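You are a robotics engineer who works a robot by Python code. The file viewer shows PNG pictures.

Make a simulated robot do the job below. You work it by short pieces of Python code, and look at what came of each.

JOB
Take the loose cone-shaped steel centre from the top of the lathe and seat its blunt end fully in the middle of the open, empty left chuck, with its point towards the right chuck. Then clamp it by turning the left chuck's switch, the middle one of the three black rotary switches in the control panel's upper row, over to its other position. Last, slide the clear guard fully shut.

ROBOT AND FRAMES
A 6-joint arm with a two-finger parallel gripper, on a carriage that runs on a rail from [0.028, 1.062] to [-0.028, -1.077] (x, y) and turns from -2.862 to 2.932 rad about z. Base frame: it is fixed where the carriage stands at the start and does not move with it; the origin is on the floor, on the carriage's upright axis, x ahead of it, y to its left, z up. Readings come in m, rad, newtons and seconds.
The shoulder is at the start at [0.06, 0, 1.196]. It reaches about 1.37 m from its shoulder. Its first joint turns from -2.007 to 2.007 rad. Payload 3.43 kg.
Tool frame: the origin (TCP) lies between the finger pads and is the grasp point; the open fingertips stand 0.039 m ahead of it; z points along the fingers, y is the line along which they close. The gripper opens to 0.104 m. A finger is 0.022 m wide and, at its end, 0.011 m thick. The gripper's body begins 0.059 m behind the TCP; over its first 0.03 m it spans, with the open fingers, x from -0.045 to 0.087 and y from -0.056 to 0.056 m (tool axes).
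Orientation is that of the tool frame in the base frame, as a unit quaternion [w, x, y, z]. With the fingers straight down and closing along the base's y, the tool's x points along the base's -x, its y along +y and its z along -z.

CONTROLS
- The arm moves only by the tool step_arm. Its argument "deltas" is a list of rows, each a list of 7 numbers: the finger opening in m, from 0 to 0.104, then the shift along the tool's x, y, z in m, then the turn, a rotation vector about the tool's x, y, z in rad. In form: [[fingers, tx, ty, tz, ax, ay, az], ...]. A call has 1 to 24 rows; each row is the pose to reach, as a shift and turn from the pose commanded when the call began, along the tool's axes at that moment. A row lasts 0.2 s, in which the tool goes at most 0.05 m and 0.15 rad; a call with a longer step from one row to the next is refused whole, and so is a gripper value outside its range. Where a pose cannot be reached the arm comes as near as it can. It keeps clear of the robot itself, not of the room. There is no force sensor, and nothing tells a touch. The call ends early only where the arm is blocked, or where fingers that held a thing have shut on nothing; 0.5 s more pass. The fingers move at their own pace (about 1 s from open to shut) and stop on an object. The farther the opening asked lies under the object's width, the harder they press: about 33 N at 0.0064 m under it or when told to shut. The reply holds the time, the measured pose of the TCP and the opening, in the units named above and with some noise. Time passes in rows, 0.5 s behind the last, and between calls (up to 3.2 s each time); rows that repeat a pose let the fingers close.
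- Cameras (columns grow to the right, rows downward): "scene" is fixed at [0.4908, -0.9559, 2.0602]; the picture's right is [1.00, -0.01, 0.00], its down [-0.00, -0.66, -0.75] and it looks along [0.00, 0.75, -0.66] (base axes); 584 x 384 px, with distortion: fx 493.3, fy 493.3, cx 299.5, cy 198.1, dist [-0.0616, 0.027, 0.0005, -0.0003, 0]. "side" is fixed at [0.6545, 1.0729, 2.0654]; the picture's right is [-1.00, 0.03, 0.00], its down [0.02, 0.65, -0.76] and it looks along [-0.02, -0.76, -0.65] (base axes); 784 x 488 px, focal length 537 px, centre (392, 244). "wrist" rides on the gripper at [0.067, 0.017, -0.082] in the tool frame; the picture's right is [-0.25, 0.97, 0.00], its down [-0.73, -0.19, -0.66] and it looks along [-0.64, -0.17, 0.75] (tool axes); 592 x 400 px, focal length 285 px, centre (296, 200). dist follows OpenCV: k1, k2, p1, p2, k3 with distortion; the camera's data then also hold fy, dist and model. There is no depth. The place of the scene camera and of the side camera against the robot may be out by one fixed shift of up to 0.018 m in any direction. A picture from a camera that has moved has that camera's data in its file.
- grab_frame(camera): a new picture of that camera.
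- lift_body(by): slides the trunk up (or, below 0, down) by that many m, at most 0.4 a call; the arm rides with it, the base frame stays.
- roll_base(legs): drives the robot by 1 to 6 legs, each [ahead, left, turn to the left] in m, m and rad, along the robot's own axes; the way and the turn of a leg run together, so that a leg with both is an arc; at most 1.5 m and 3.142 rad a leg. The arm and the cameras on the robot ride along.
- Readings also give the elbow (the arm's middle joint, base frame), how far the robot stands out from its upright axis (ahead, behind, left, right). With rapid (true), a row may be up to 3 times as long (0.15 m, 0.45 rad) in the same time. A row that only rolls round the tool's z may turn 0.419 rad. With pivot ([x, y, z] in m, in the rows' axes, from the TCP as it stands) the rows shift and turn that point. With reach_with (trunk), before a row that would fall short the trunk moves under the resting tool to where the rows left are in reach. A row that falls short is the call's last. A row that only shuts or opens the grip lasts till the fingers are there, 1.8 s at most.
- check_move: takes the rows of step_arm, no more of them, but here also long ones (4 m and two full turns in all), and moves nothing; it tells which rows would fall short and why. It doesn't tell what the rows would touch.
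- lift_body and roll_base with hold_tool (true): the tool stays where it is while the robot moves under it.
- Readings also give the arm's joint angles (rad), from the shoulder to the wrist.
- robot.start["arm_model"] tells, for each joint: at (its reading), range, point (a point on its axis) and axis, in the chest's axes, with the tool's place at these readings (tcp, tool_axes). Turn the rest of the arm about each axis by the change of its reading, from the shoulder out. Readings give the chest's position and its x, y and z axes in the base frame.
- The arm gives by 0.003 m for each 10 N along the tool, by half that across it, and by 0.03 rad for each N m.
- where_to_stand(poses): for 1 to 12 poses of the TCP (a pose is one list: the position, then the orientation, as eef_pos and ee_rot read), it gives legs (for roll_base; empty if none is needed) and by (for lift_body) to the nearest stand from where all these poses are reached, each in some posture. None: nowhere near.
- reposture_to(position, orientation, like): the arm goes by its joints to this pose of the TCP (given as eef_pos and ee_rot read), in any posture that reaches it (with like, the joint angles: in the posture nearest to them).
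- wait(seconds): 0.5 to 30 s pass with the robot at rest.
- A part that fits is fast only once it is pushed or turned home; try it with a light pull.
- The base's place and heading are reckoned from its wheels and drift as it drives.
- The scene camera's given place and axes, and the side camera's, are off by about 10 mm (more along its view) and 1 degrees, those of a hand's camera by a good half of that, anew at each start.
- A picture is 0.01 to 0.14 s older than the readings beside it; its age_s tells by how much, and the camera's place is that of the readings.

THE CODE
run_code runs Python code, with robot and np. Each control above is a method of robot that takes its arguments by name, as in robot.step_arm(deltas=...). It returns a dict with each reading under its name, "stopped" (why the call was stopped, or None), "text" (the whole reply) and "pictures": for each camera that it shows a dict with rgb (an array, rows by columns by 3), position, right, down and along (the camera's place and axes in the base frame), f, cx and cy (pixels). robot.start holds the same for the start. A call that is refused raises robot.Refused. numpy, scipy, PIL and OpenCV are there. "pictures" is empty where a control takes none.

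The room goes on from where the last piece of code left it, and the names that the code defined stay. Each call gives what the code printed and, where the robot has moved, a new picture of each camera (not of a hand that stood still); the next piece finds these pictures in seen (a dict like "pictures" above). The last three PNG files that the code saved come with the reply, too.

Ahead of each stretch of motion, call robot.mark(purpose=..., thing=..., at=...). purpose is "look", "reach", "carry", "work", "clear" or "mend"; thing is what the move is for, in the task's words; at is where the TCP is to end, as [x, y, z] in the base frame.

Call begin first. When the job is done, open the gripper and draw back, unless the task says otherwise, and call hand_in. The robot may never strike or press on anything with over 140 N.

Request:
begin()

```text
The code runs in /workdir/runs/start0.
t: 0.0
eef_pos: [0.3912, -0.0427, 1.3136]
ee_rot: [-0.002, 0.061, 0.998, -0.001]
width: 0.1041
joint angles: [0.133, -0.007, 0.0, 2.56, -0.002, 0.593, -0.007]
elbow: [0.1012, -0.0077, 1.8846]
trunk travel left (down, up): [-0.811, 0.179]
robot x, y, heading: [-0.0022, -0.0018, 0.002]
stands out: [0.457, 0.263, 1.296, 1.311]
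chest position: [0.0006, -0.0003, 1.1957]
chest axes: [[1.0, 0.0, 0.0], [0.0, 1.0, 0.0], [0.0, 0.0, 1.0]]
at 0 s; pictures: scene, wrist, side
```

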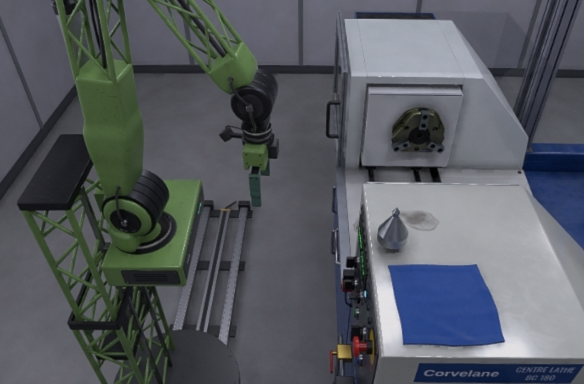

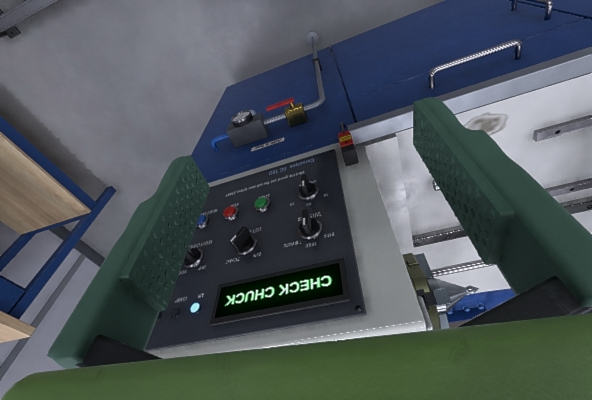

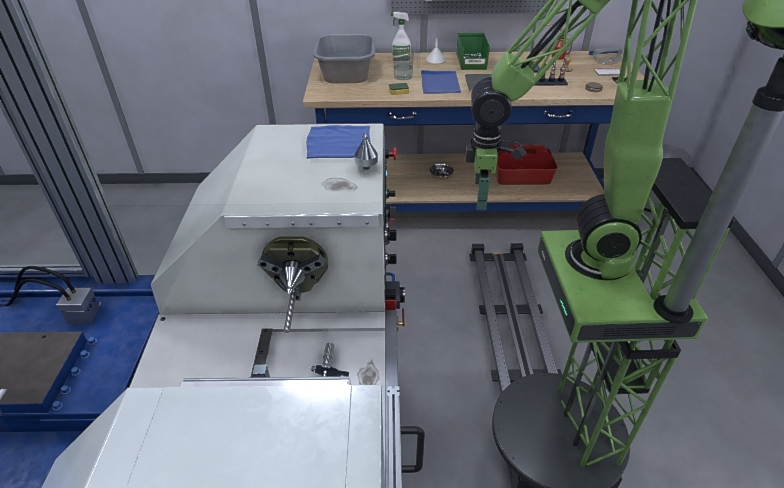

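```python
from PIL import Image
import cv2, json
S=robot.start
print(S.keys())
for k,v in S.items():
    if k not in('pictures',): print(k, v)
for c,p in S['pictures'].items():
    print(c,{k:v for k,v in p.items() if k!='rgb'}, p['rgb'].shape)
def up(p,name,box=None,s=3):
    im=Image.fromarray(p['rgb'] if isinstance(p,dict) else p)
    if box: im=im.crop(box)
    im=im.resize((int(im.width*s),int(im.height*s)),Image.LANCZOS)
    im.save(name)
P0=S['pictures']
up(P0['scene'],'scene.png',s=3)
up(P0['wrist'],'wrist.png',s=3)
up(P0['side'],'side.png',s=2.3)
```

```text
dict_keys(['stopped', 'text', 't', 'eef_pos', 'ee_rot', 'width', 'joint angles', 'elbow', 'trunk travel left (down, up)', 'robot x, y, heading', 'stands out', 'chest position', 'chest axes', 'pictures', 'arm_model'])
stopped None
text t: 0.0
eef_pos: [0.3912, -0.0427, 1.3136]
ee_rot: [-0.002, 0.061, 0.998, -0.001]
width: 0.1041
joint angles: [0.133, -0.007, 0.0, 2.56, -0.002, 0.593, -0.007]
elbow: [0.1012, -0.0077, 1.8846]
trunk travel left (down, up): [-0.811, 0.179]
robot x, y, heading: [-0.0022, -0.0018, 0.002]
stands out: [0.457, 0.263, 1.296, 1.311]
chest position: [0.0006, -0.0003, 1.1957]
chest axes: [[1.0, 0.0, 0.0], [0.0, 1.0, 0.0], [0.0, 0.0, 1.0]]
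t 0.0
eef_pos [0.3912, -0.0427, 1.3136]
ee_rot [-0.002, 0.061, 0.998, -0.001]
width 0.1041
joint angles [0.133, -0.007, 0.0, 2.56, -0.002, 0.593, -0.007]
elbow [0.1012, -0.0077, 1.8846]
trunk travel left (down, up) [-0.811, 0.179]
robot x, y, heading [-0.0022, -0.0018, 0.002]
stands out [0.457, 0.263, 1.296, 1.311]
chest position [0.0006, -0.0003, 1.1957]
chest axes [[1.0, 0.0, 0.0], [0.0, 1.0, 0.0], [0.0, 0.0, 1.0]]
arm_model {'at': [0.1323, -0.00716, 0.0, 2.56005, -0.00244, 0.59341, -0.00785], 'range': [[-1.95477, 1.95477], [-0.31416, 2.70526], [0.0, 0.0], [0.03491, 2.56563], [-2.86234, 2.86234], [-2.00713, 2.00713], [-3.00197, 3.00197]], 'point': [[0.06, 0.0, -0.1], [0.06, 0.0, 0.0], [0.0585, 0.0002, 0.207], [0.1012, -0.0055, 0.6903], [0.2204, -0.0213, 0.5937], [0.3926, -0.0442, 0.3335], [0.3923, -0.0443, 0.2635]], 'axis': [[0.0, 0.0, -1.0], [0.1319, 0.9913, 0.0], [0.0, 0.0, 0.0], [0.1319, 0.9913, 0.0], [0.5504, -0.0732, -0.8317], [0.1298, 0.9915, -0.0014], [-0.0049, -0.0007, -1.0]], 'slides': [False, False, False, False, False, False, False], 'tcp': [0.3916, -0.0444, 0.119], 'tool_axes': [[-0.9925, 0.1221, 0.0048], [0.1221, 0.9925, -0.0013], [-0.0049, -0.0007, -1.0]]}
scene {'position': array([ 0.4908, -0.9559,  2.0602]), 'right': array([ 1.   , -0.005,  0.   ]), 'down': array([-0.0033, -0.6595, -0.7517]), 'along': array([ 0.0038,  0.7517, -0.6595]), 'f': 493.3, 'cx': 299.5, 'cy': 198.1, 'fy': 493.3, 'dist': array([-0.0616,  0.027 ,  0.0005, -0.0003,  0.    ]), 'model': 'radial', 'age_s': 0.03} (384, 584, 3)
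wrist {'position': array([ 0.3285, -0.0206,  1.3968]), 'right': array([ 0.3698,  0.9291, -0.0015]), 'down': array([ 0.7034, -0.279 ,  0.6538]), 'along': array([ 0.607 , -0.2428, -0.7567]), 'f': 284.8, 'cx': 296.0, 'cy': 200.0, 'age_s': 0.054} (400, 592, 3)
side {'position': array([0.6545, 1.0729, 2.0654]), 'right': array([-0.9997,  0.0264,  0.    ]), 'down': array([ 0.0171,  0.647 , -0.7623]), 'along': array([-0.0201, -0.7621, -0.6472]), 'f': 537.4, 'cx': 392.0, 'cy': 244.0, 'age_s': 0.023} (488, 784, 3)
at 0 s; pictures: scene.png, wrist.png, side.png
```

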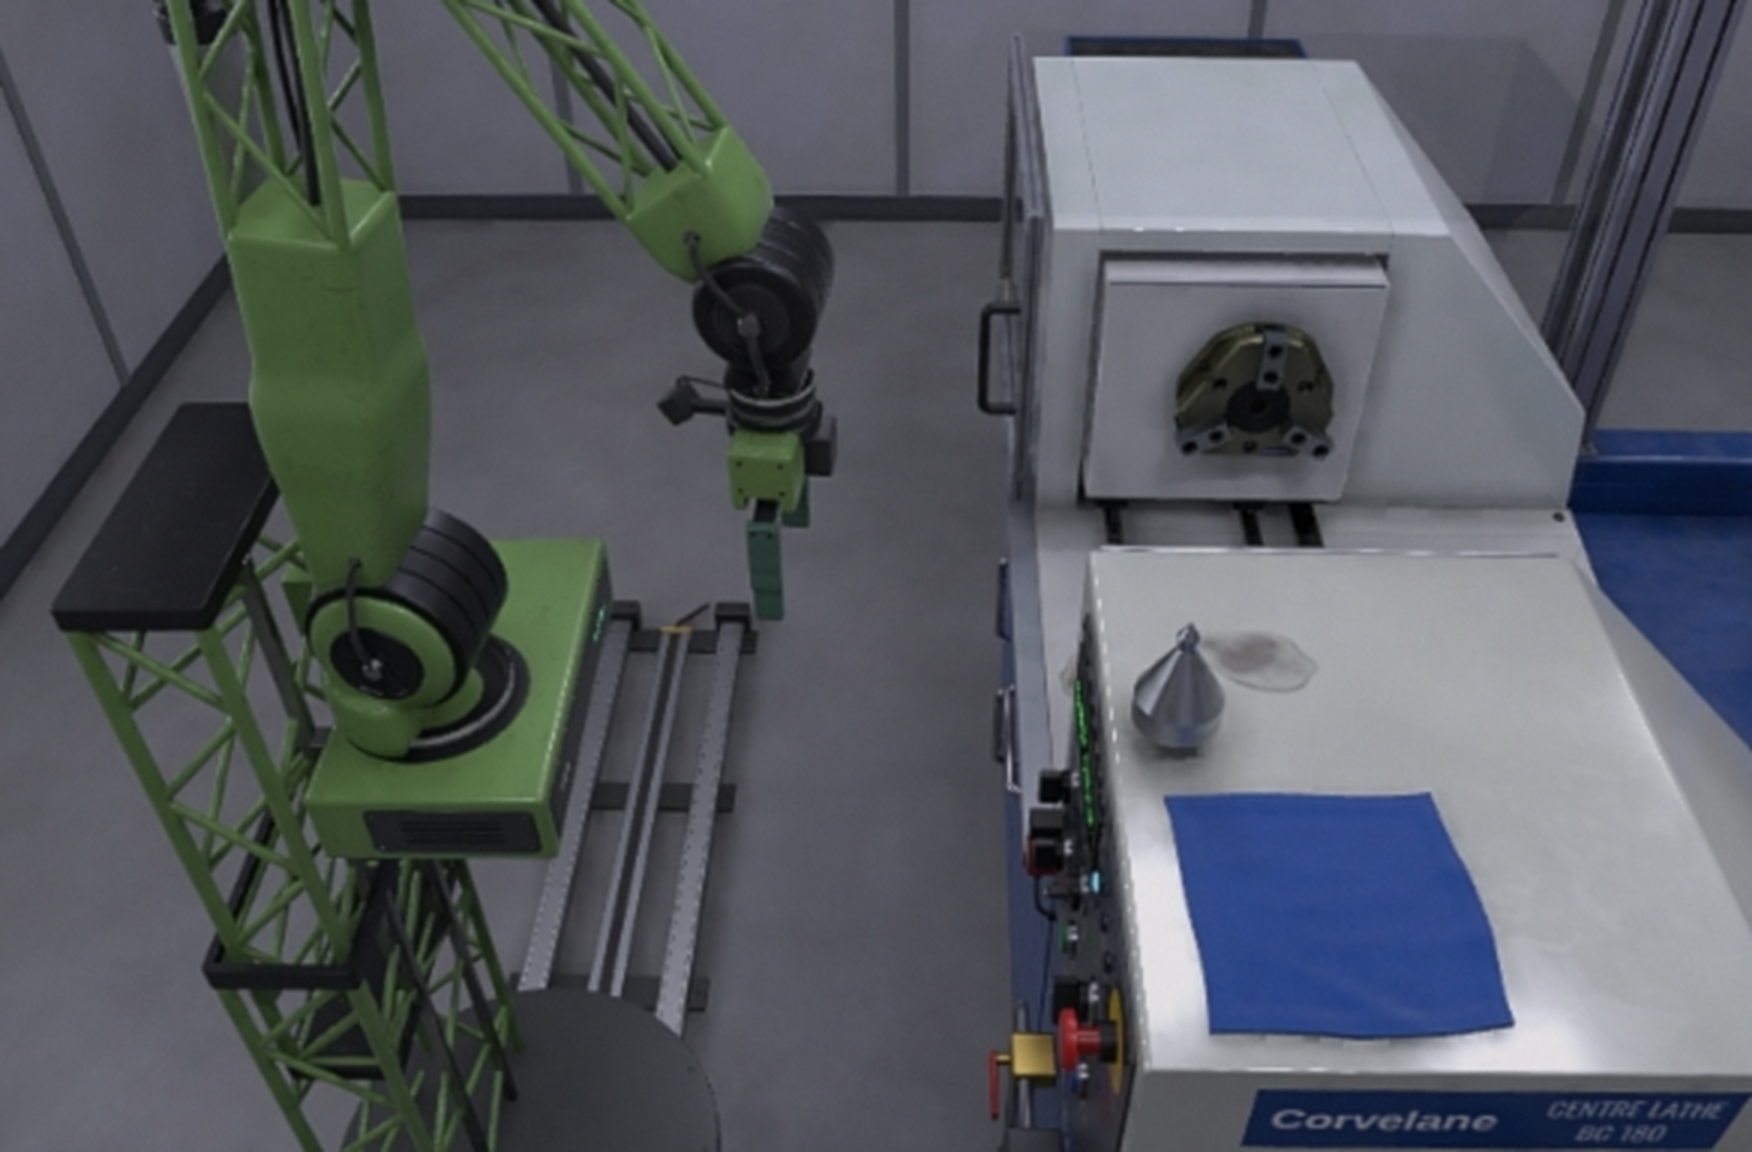

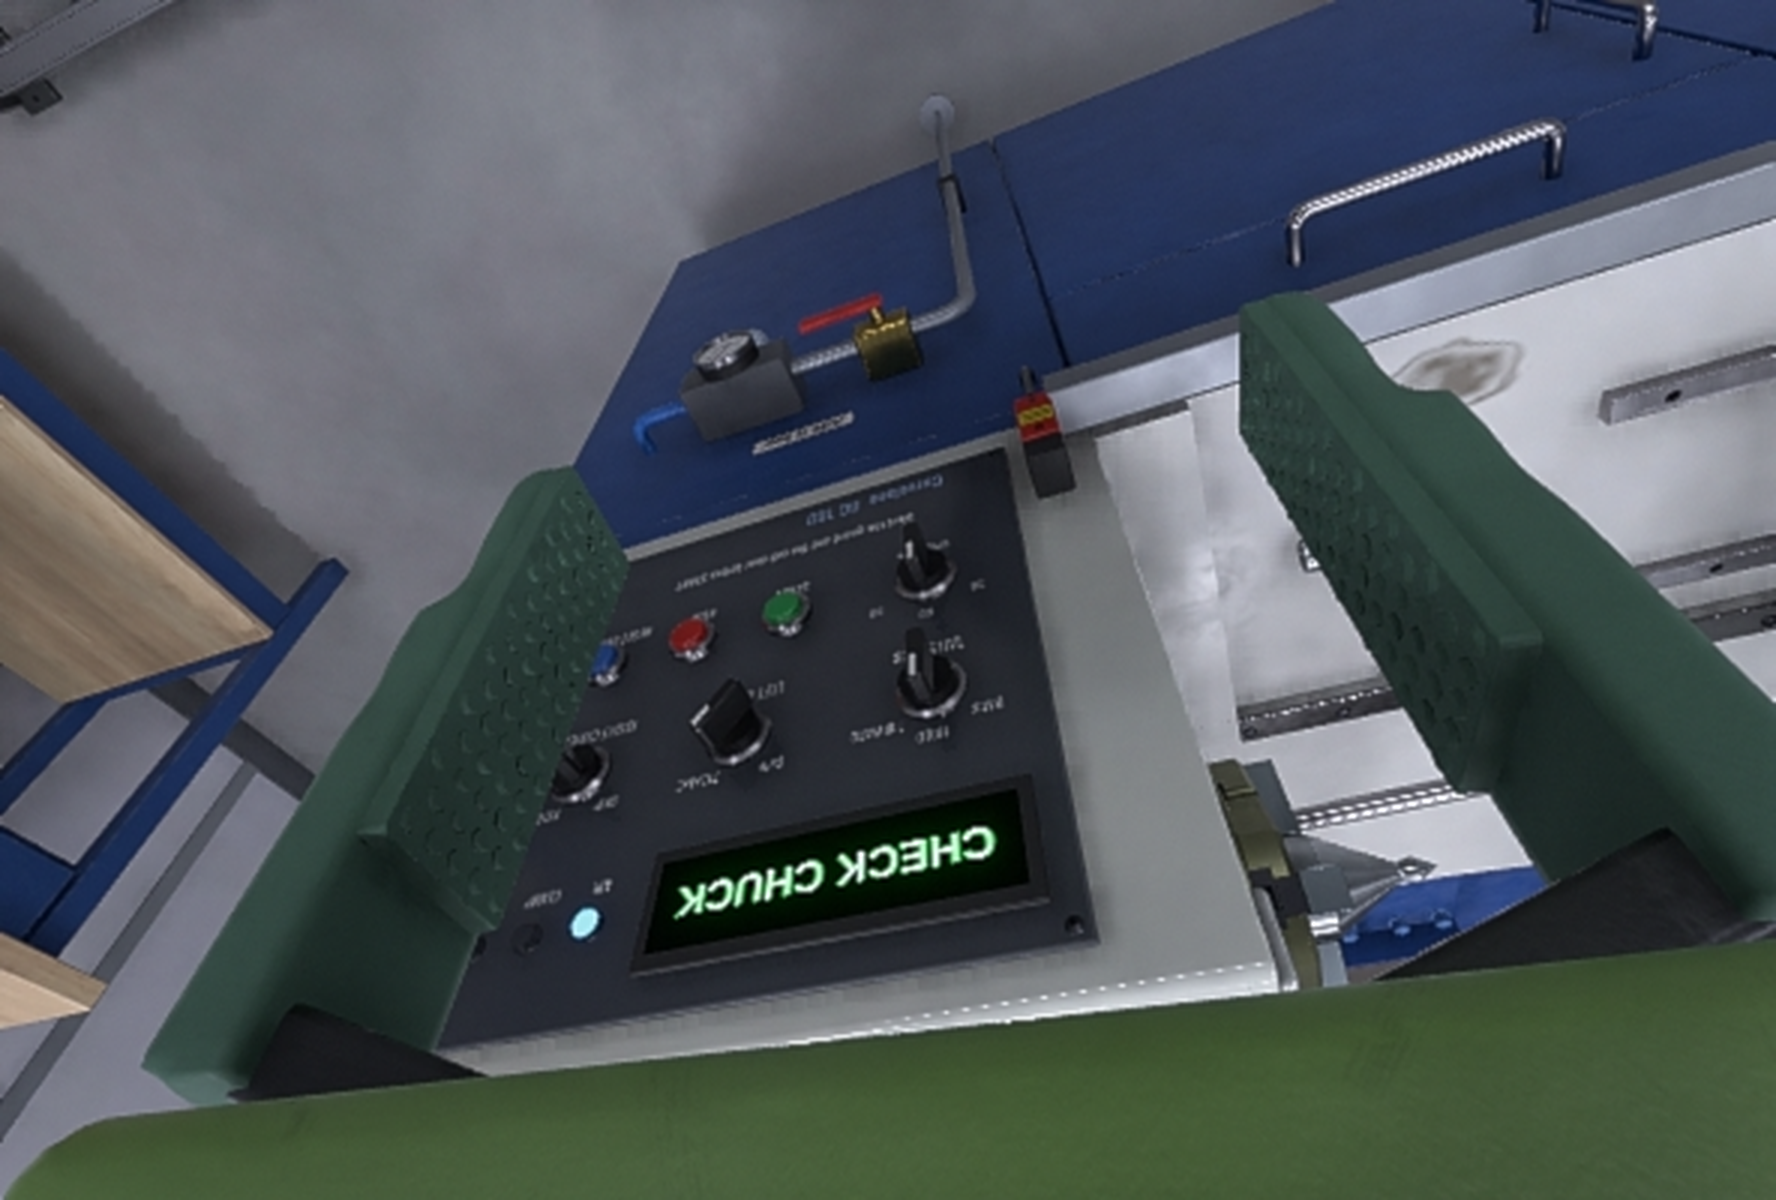

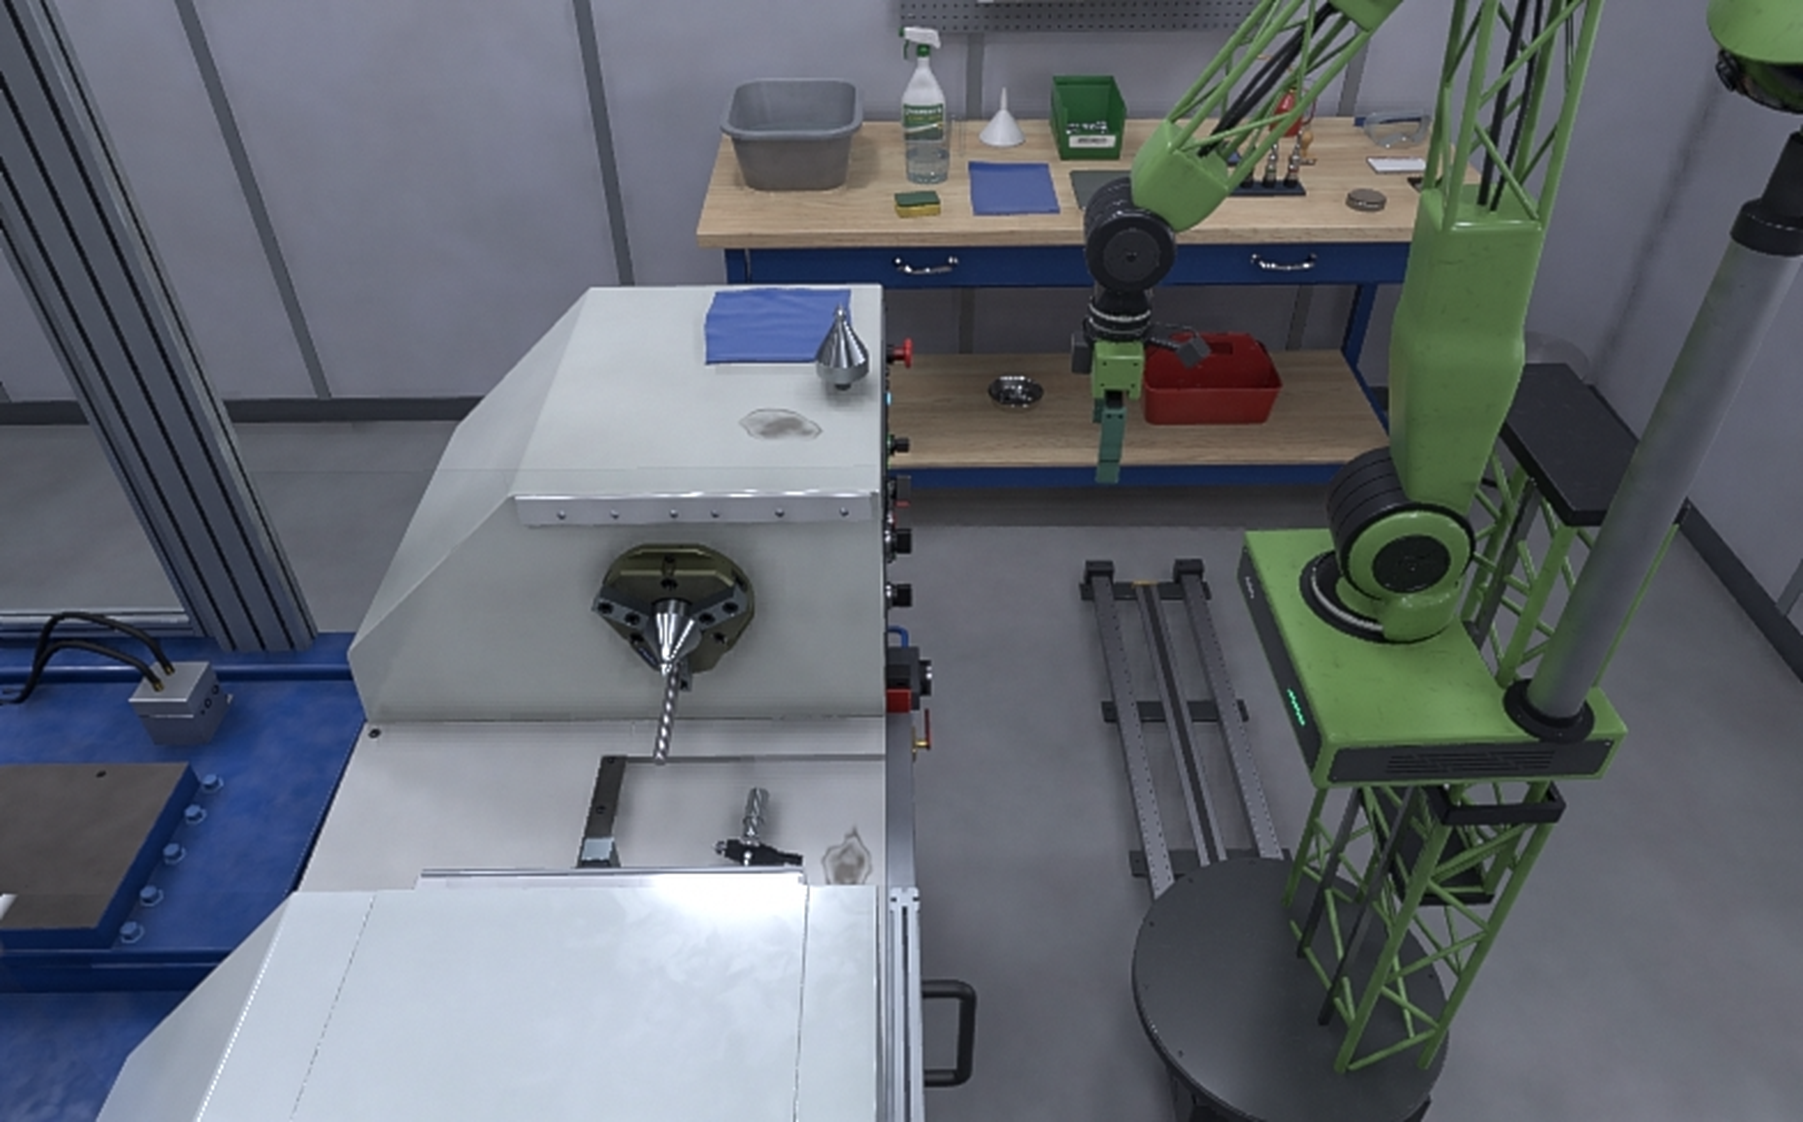

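```python
from scipy.spatial.transform import Rotation as R, Slerp
def avg(cam,n=8):
    acc=[];p=None
    for i in range(n):
        r=robot.grab_frame(camera=cam); p=r['pictures'][cam]; acc.append(p['rgb'].astype(float))
    q=dict(p); q['rgbf']=np.mean(acc,0); q['rgb']=np.clip(q['rgbf']+.5,0,255).astype(np.uint8); q['sd']=np.std(acc,0).mean()
    return q
A={c:avg(c) for c in('scene','side','wrist')}
for c in A: print(c,A[c]['sd'],A[c]['position'])
def grid(p,name,box,s=8,step=10,gamma=1.0,pts=None):
    rgb=p['rgb'] if isinstance(p,dict) else p
    x0,y0,x1,y1=box
    im=np.array(Image.fromarray(rgb).crop(box).resize(((x1-x0)*s,(y1-y0)*s),Image.BICUBIC))
    if gamma!=1: im=(255*(im/255.)**gamma).astype(np.uint8)
    im=np.ascontiguousarray(im)
    for x in range((x0//step+1)*step,x1,step):
        X=int((x-x0)*s); cv2.line(im,(X,0),(X,10),(255,255,0),1); cv2.putText(im,str(x),(X-12,24),0,0.4,(255,255,0),1)
    for y in range((y0//step+1)*step,y1,step):
        Y=int((y-y0)*s); cv2.line(im,(0,Y),(10,Y),(255,255,0),1); cv2.putText(im,str(y),(12,Y+4),0,0.4,(255,255,0),1)
    if pts is not None:
        for u,v in pts:
            cv2.circle(im,(int(round((u-x0)*s)),int(round((v-y0)*s))),1,(255,0,0),-1)
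    Image.fromarray(im).save(name)
grid(A['scene'],'a.png',(360,195,430,265),s=14)
grid(A['side'],'b.png',(335,120,400,185),s=14)
grid(A['scene'],'c.png',(370,90,470,175),s=12,gamma=.6)
```

```text
scene 0.6910901932917822 [ 0.4908 -0.9559  2.0602]
side 0.705498497830164 [0.6545 1.0729 2.0654]
wrist 4.187910197513635 [ 0.3285 -0.0206  1.3968]
at 0 s; pictures: a.png, b.png, c.png
```

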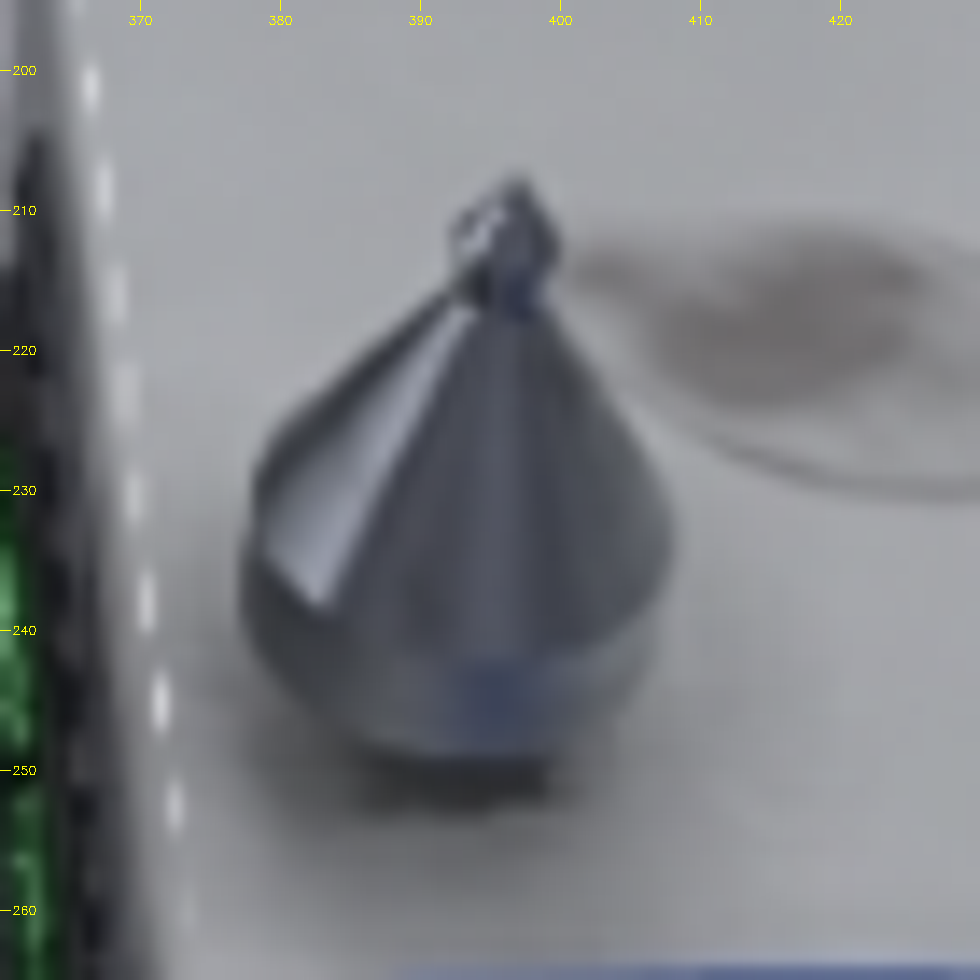

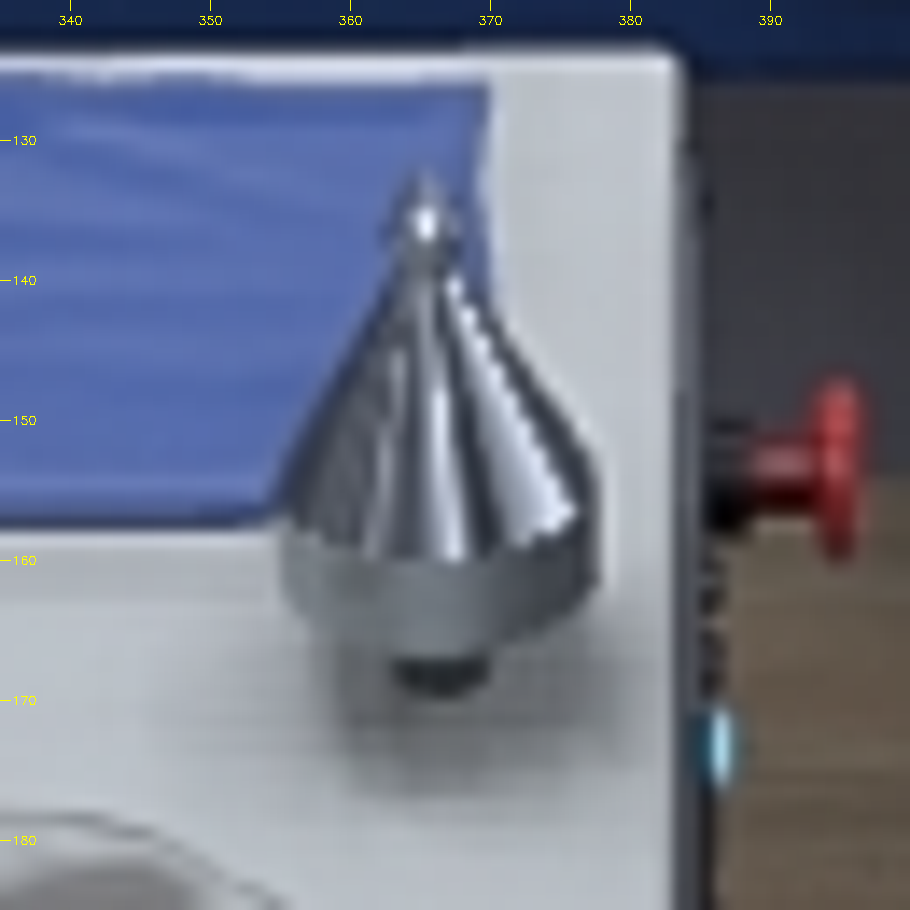

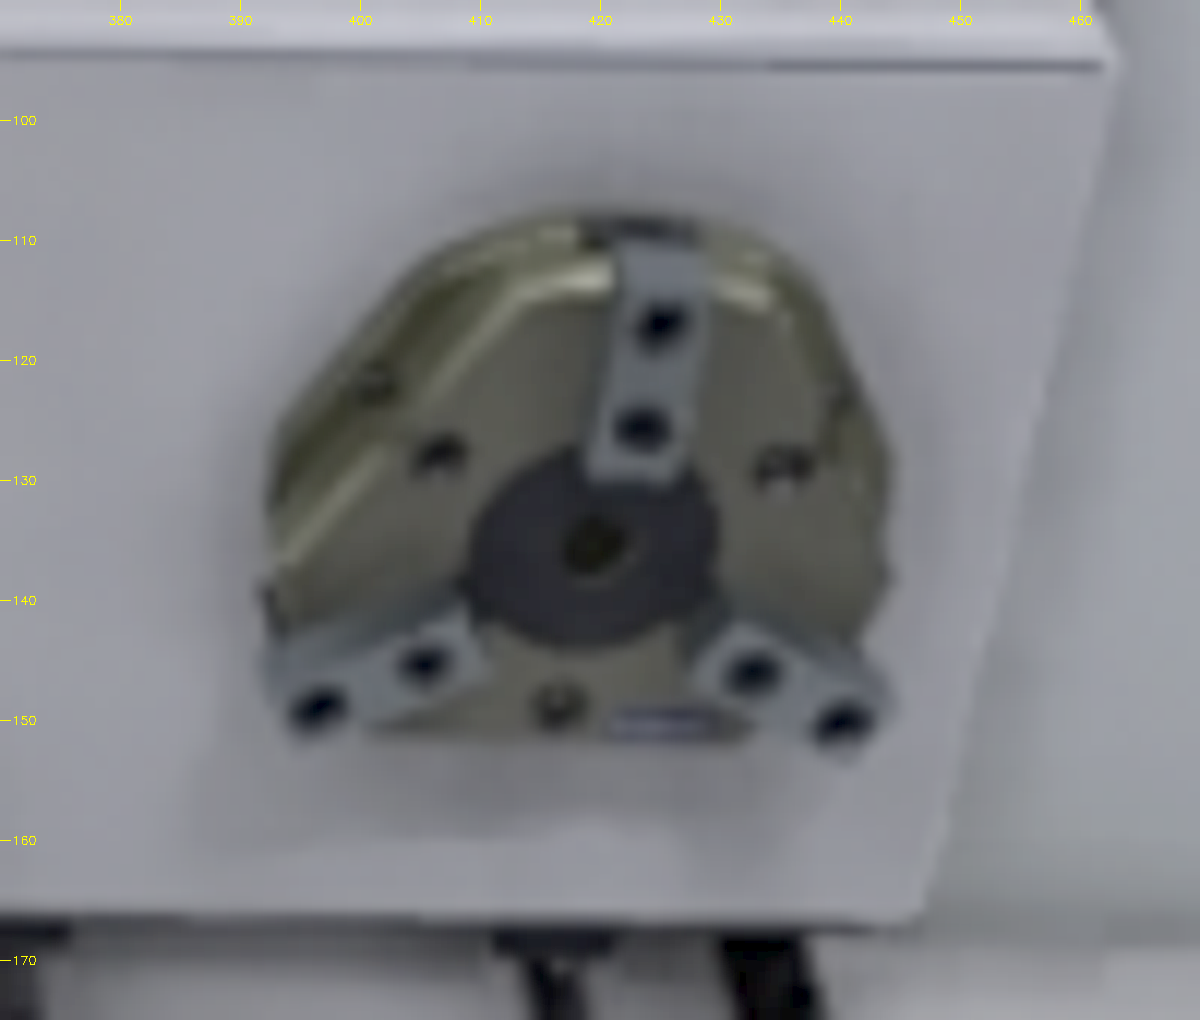

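```python
grid(A['side'],'a.png',(240,215,430,400),s=6,gamma=.7)
w=A['wrist']['rgb'][::-1,::-1].copy()
grid(w,'b.png',(215,50,430,270),s=5,gamma=.6)
grid(A['scene'],'c.png',(310,0,420,384),s=4,gamma=.7,step=20)
```

```text
at 0 s; pictures: a.png, b.png, c.png
```

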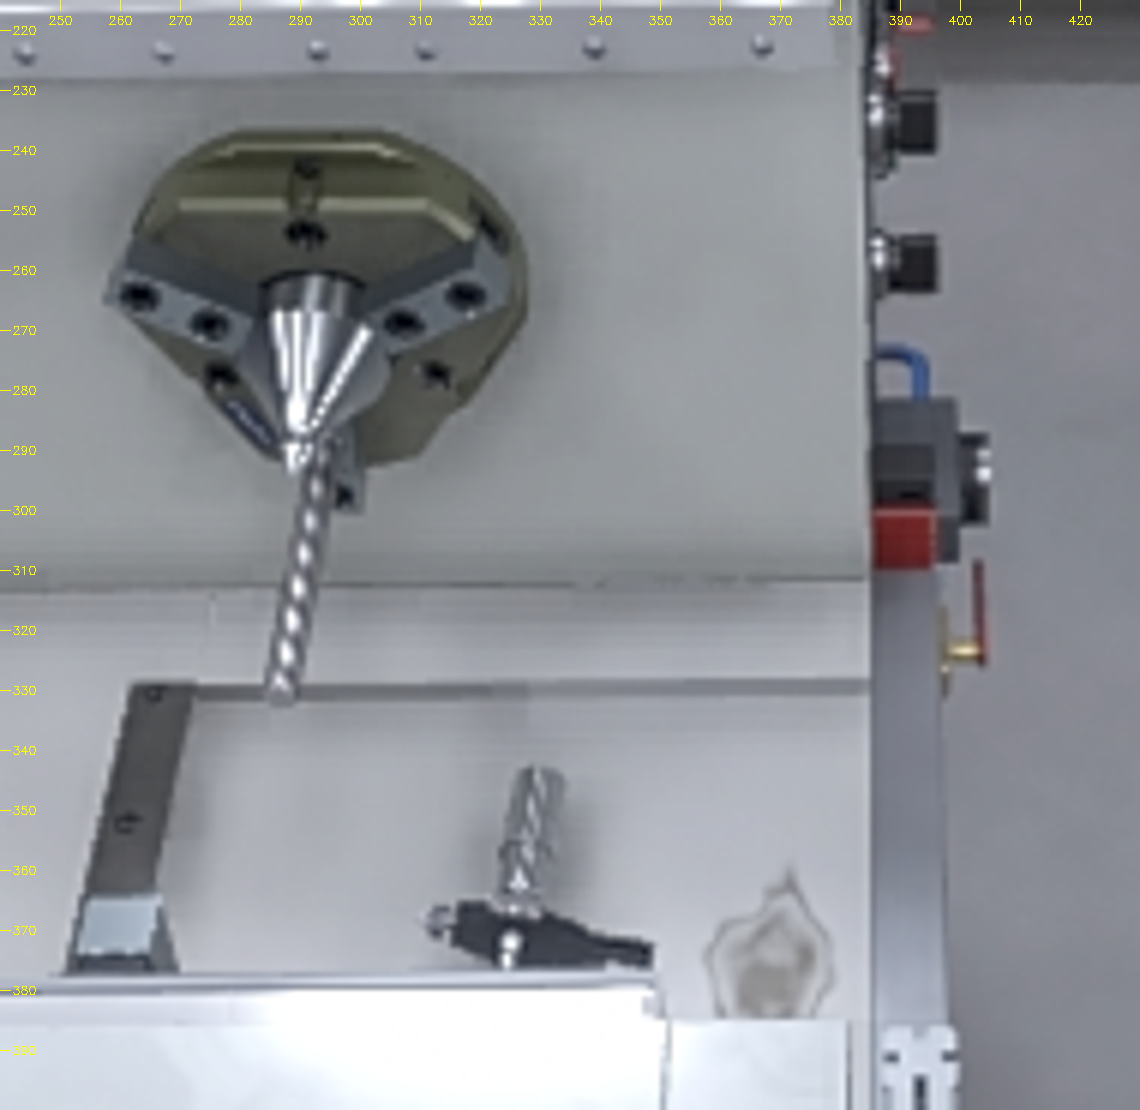

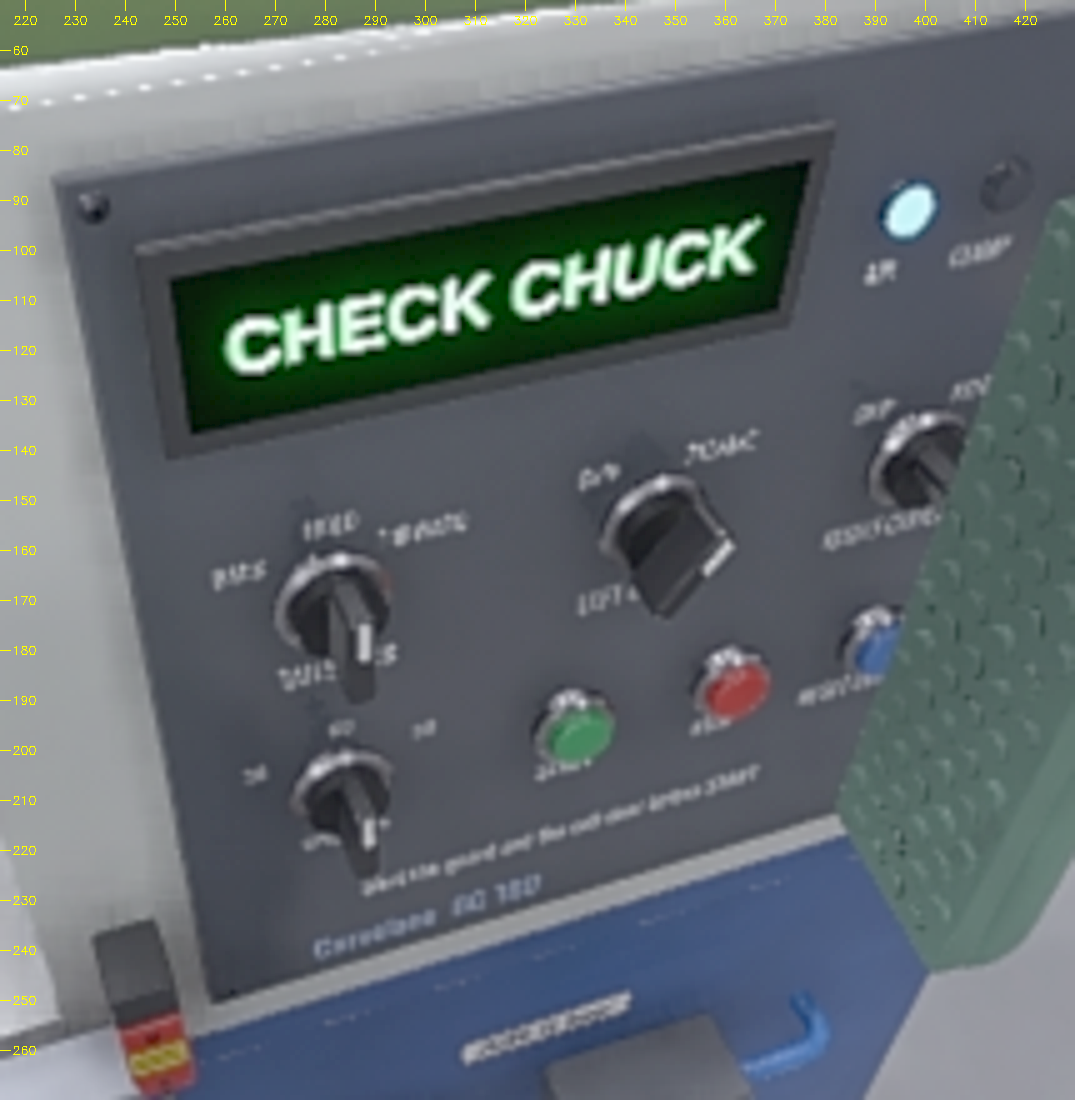

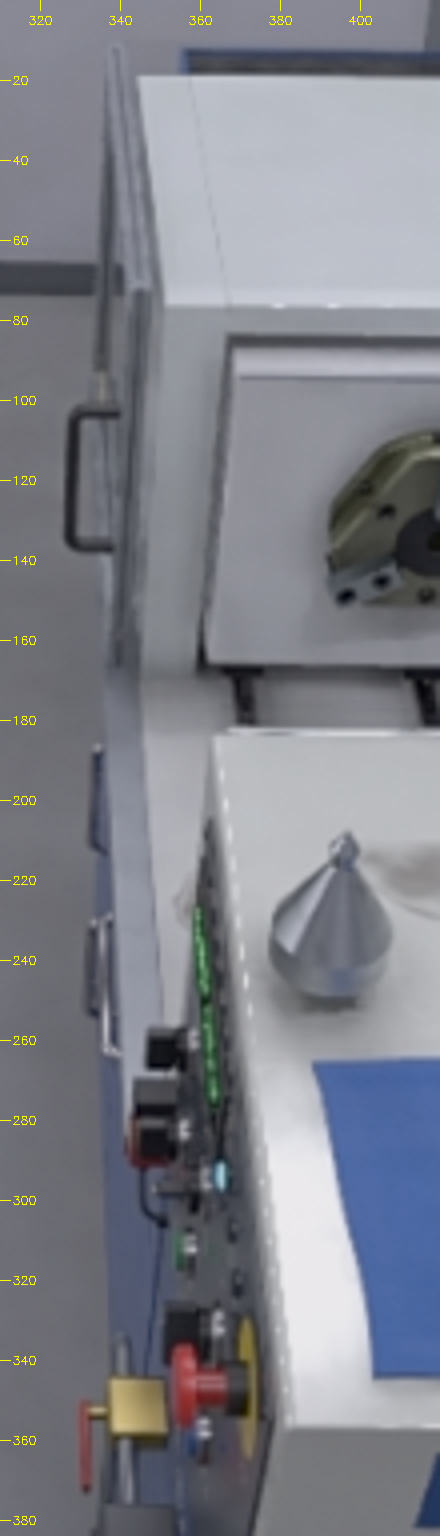

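```python
def camR(p): return np.array([p['right'],p['down'],p['along']]).T
def ray(p,uv):
    fy=p.get('fy',p['f'])
    if 'dist' in p:
        K=np.array([[p['f'],0,p['cx']],[0,fy,p['cy']],[0,0,1.]])
        xy=cv2.undistortPoints(np.array([[uv]],float),K,np.array(p['dist'])).ravel()
    else: xy=[(uv[0]-p['cx'])/p['f'],(uv[1]-p['cy'])/fy]
    d=camR(p)@np.array([xy[0],xy[1],1.]); return np.array(p['position'],float),d/np.linalg.norm(d)
def proj(p,X):
    X=np.atleast_2d(X); c=(X-p['position'])@camR(p); x=c[:,0]/c[:,2]; y=c[:,1]/c[:,2]
    if 'dist' in p:
        k1,k2,p1,p2,k3=p['dist']; r2=x*x+y*y; f=1+k1*r2+k2*r2**2+k3*r2**3
        x,y=x*f+2*p1*x*y+p2*(r2+2*x*x), y*f+p1*(r2+2*y*y)+2*p2*x*y
    return np.c_[p['cx']+p['f']*x,p['cy']+p.get('fy',p['f'])*y]
def tri(obs):
    M=np.zeros((3,3));b=np.zeros(3)
    for p,uv in obs:
        o,d=ray(p,uv); Q=np.eye(3)-np.outer(d,d); M+=Q;b+=Q@o
    X=np.linalg.solve(M,b)
    return X.round(4),[ (proj(p,X)[0]-uv).round(1) for p,uv in obs]
def plane(p,uv,ax,val):
    o,d=ray(p,uv); return (o+d*(val-o[ax])/d[ax]).round(4)
sc,sd,wr=A['scene'],A['side'],A['wrist']
print('tip',tri([(sc,(397,207.5)),(sd,(365.4,132))]))
print('collar bottom c',tri([(sc,(392,238.5)),(sd,(366.4,160.8))]))
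print('corner top far',tri([(sc,(380.5,356.5)),(sd,(383.5,123.5))]))
print('corner top near',tri([(sc,(363.5,184)),(sd,(384,215))]))
print('cloth1',tri([(sc,(388.3,265.5)),(sd,(370,157.5))]))
print('cloth2',tri([(sc,(403.3,344)),(sd,(370,126))]))
print('cloth3',tri([(sc,(477,264.5)),(sd,(307,157.5))]))
print('lamp',tri([(sc,(365,294)),(sd,(386.5,173.3)),(wr,(592-397,400-92))]))
print('estop',tri([(sc,(355,346)),(sd,(395.3,153.5))]))
print('handle top',tri([(sc,(328.5,103)),(sd,(421,430.5))]))
print('handle bot',tri([(sc,(328,136)),(sd,(419,468.5))]))
print('sw1',tri([(sc,(347,262)),(sd,(396,235)),(wr,(592-287.5,400-182.5))]))
print('tcp',proj(sc,S['eef_pos']),proj(sd,S['eef_pos']))
grid(A['scene'],'a.png',(210,60,300,220),s=7,gamma=.7)
grid(A['side'],'b.png',(450,70,540,220),s=7,gamma=.7)
grid(A['side'],'c.png',(360,140,440,488),s=4,gamma=.7,step=20)
```

```text
tip (array([ 0.6939, -0.203 ,  1.3725]), [array([-1.4,  0.1]), array([-1.1, -0.2])])
collar bottom c (array([ 0.6942, -0.2053,  1.2828]), [array([-1.3,  0.1]), array([-1.1, -0.2])])
corner top far (array([ 0.6409, -0.4752,  1.2531]), [array([-0.1, -0. ]), array([-0.1, -0. ])])
corner top near (array([0.6525, 0.0106, 1.2591]), [array([-2.4,  0.1]), array([-2.5, -0.3])])
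cloth1 (array([ 0.6832, -0.2616,  1.2586]), [array([-0.4,  0. ]), array([-0.3, -0.1])])
cloth2 (array([ 0.6846, -0.4523,  1.2573]), [array([-0.7,  0. ]), array([-0.5, -0.1])])
cloth3 (array([ 0.8681, -0.265 ,  1.2618]), [array([-2.9,  0.6]), array([-2.1, -0.8])])
lamp (array([ 0.6339, -0.29  ,  1.1906]), [array([-1.6,  2. ]), array([ 0.3, -1.4]), array([5.1, 0.6])])
estop (array([ 0.6053, -0.409 ,  1.1826]), [array([-0.2, -0. ]), array([-0.1, -0. ])])
handle top (array([0.5939, 0.5512, 1.1789]), [array([-1.6, -0.1]), array([-3.1, -0.2])])
handle bot (array([0.5952, 0.5518, 1.0406]), [array([-2.1, -0.1]), array([-3.9, -0.2])])
sw1 (array([ 0.6128, -0.1138,  1.0946]), [array([-1.8,  2. ]), array([-0.4, -1. ]), array([4.3, 1.6])])
tcp [[255.91824174 181.07123081]] [[485.60827512 182.65467204]]
at 0 s; pictures: a.png, b.png, c.png
```

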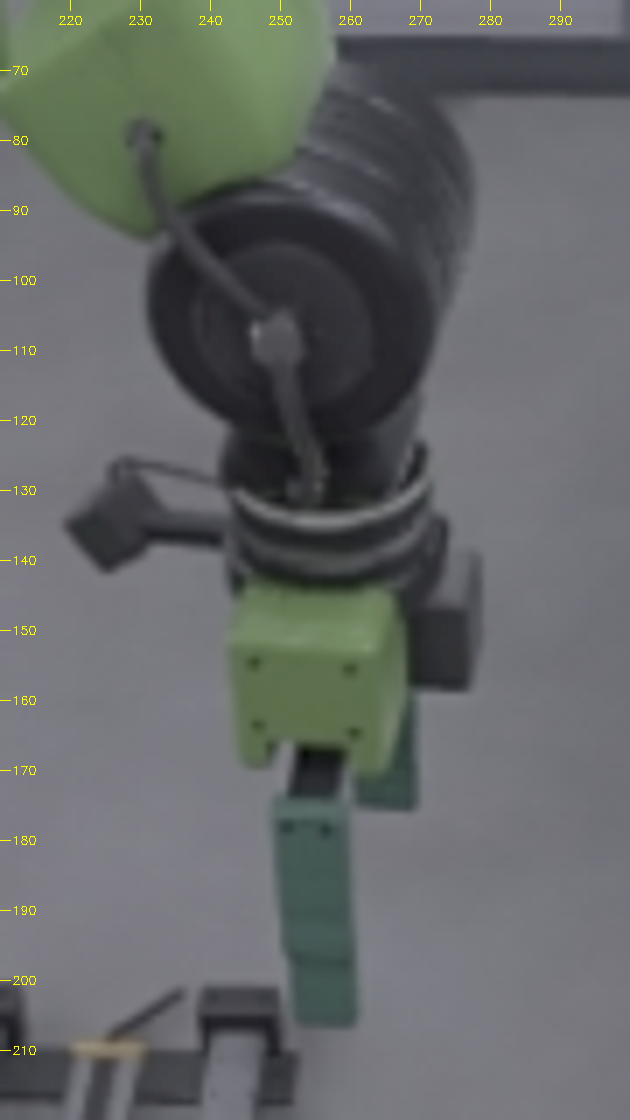

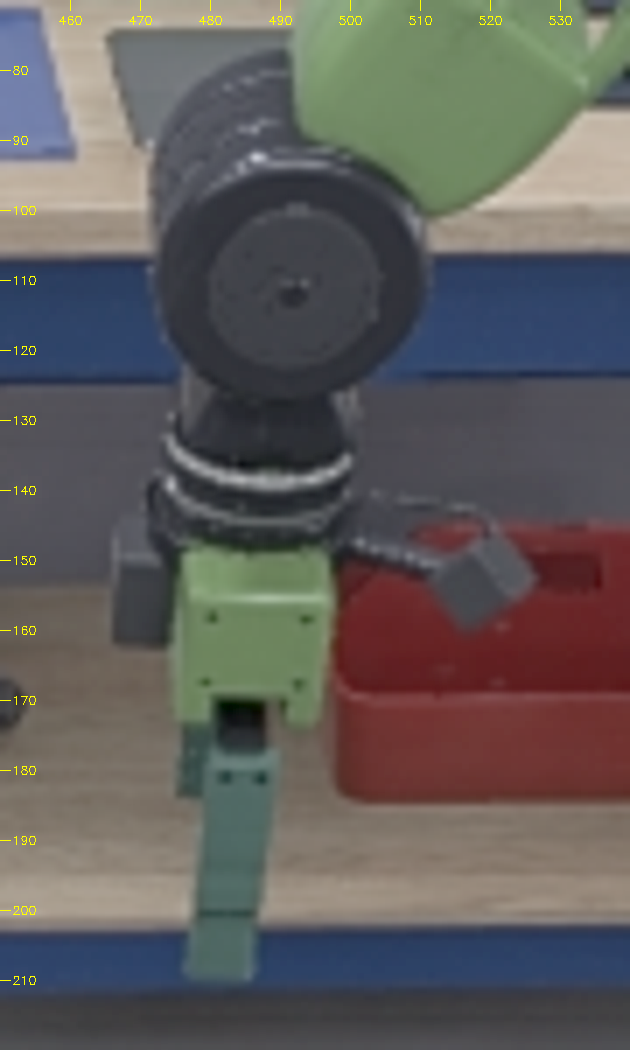

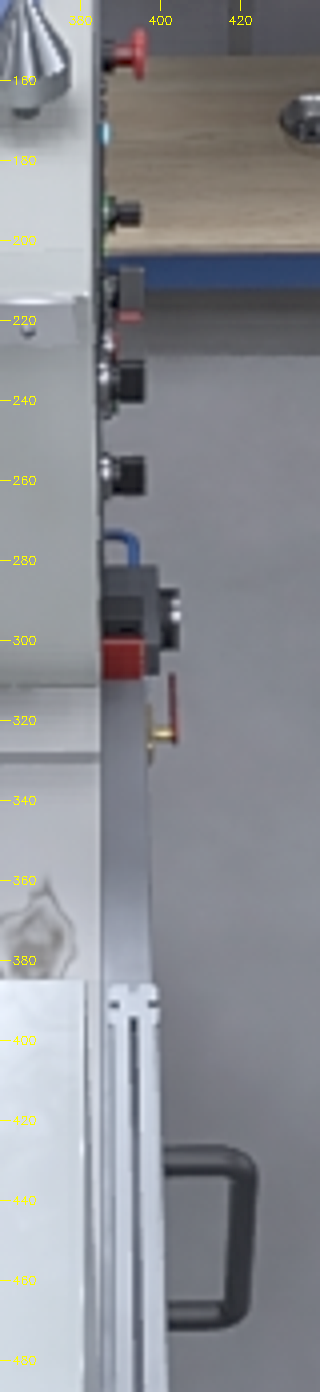

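```python
def stretch(p,lo,hi):
    return np.clip((p['rgbf']-lo)/(hi-lo)*255,0,255).astype(np.uint8)
grid(stretch(sd,90,220),'a.png',(120,100,440,420),s=4,step=20)
grid(stretch(sc,40,190),'b.png',(320,0,584,230),s=5,step=20)
grid(wr,'c.png',(390,220,520,345),s=8,gamma=.7)
print(tri([(sd,(289.5,293.5)),(wr,(479,288.5))]))
```

```text
(array([0.8868, 0.1214, 1.1035]), [array([-0.5, -0.8]), array([ 0.4, -1.2])])
at 0 s; pictures: a.png, b.png, c.png
```

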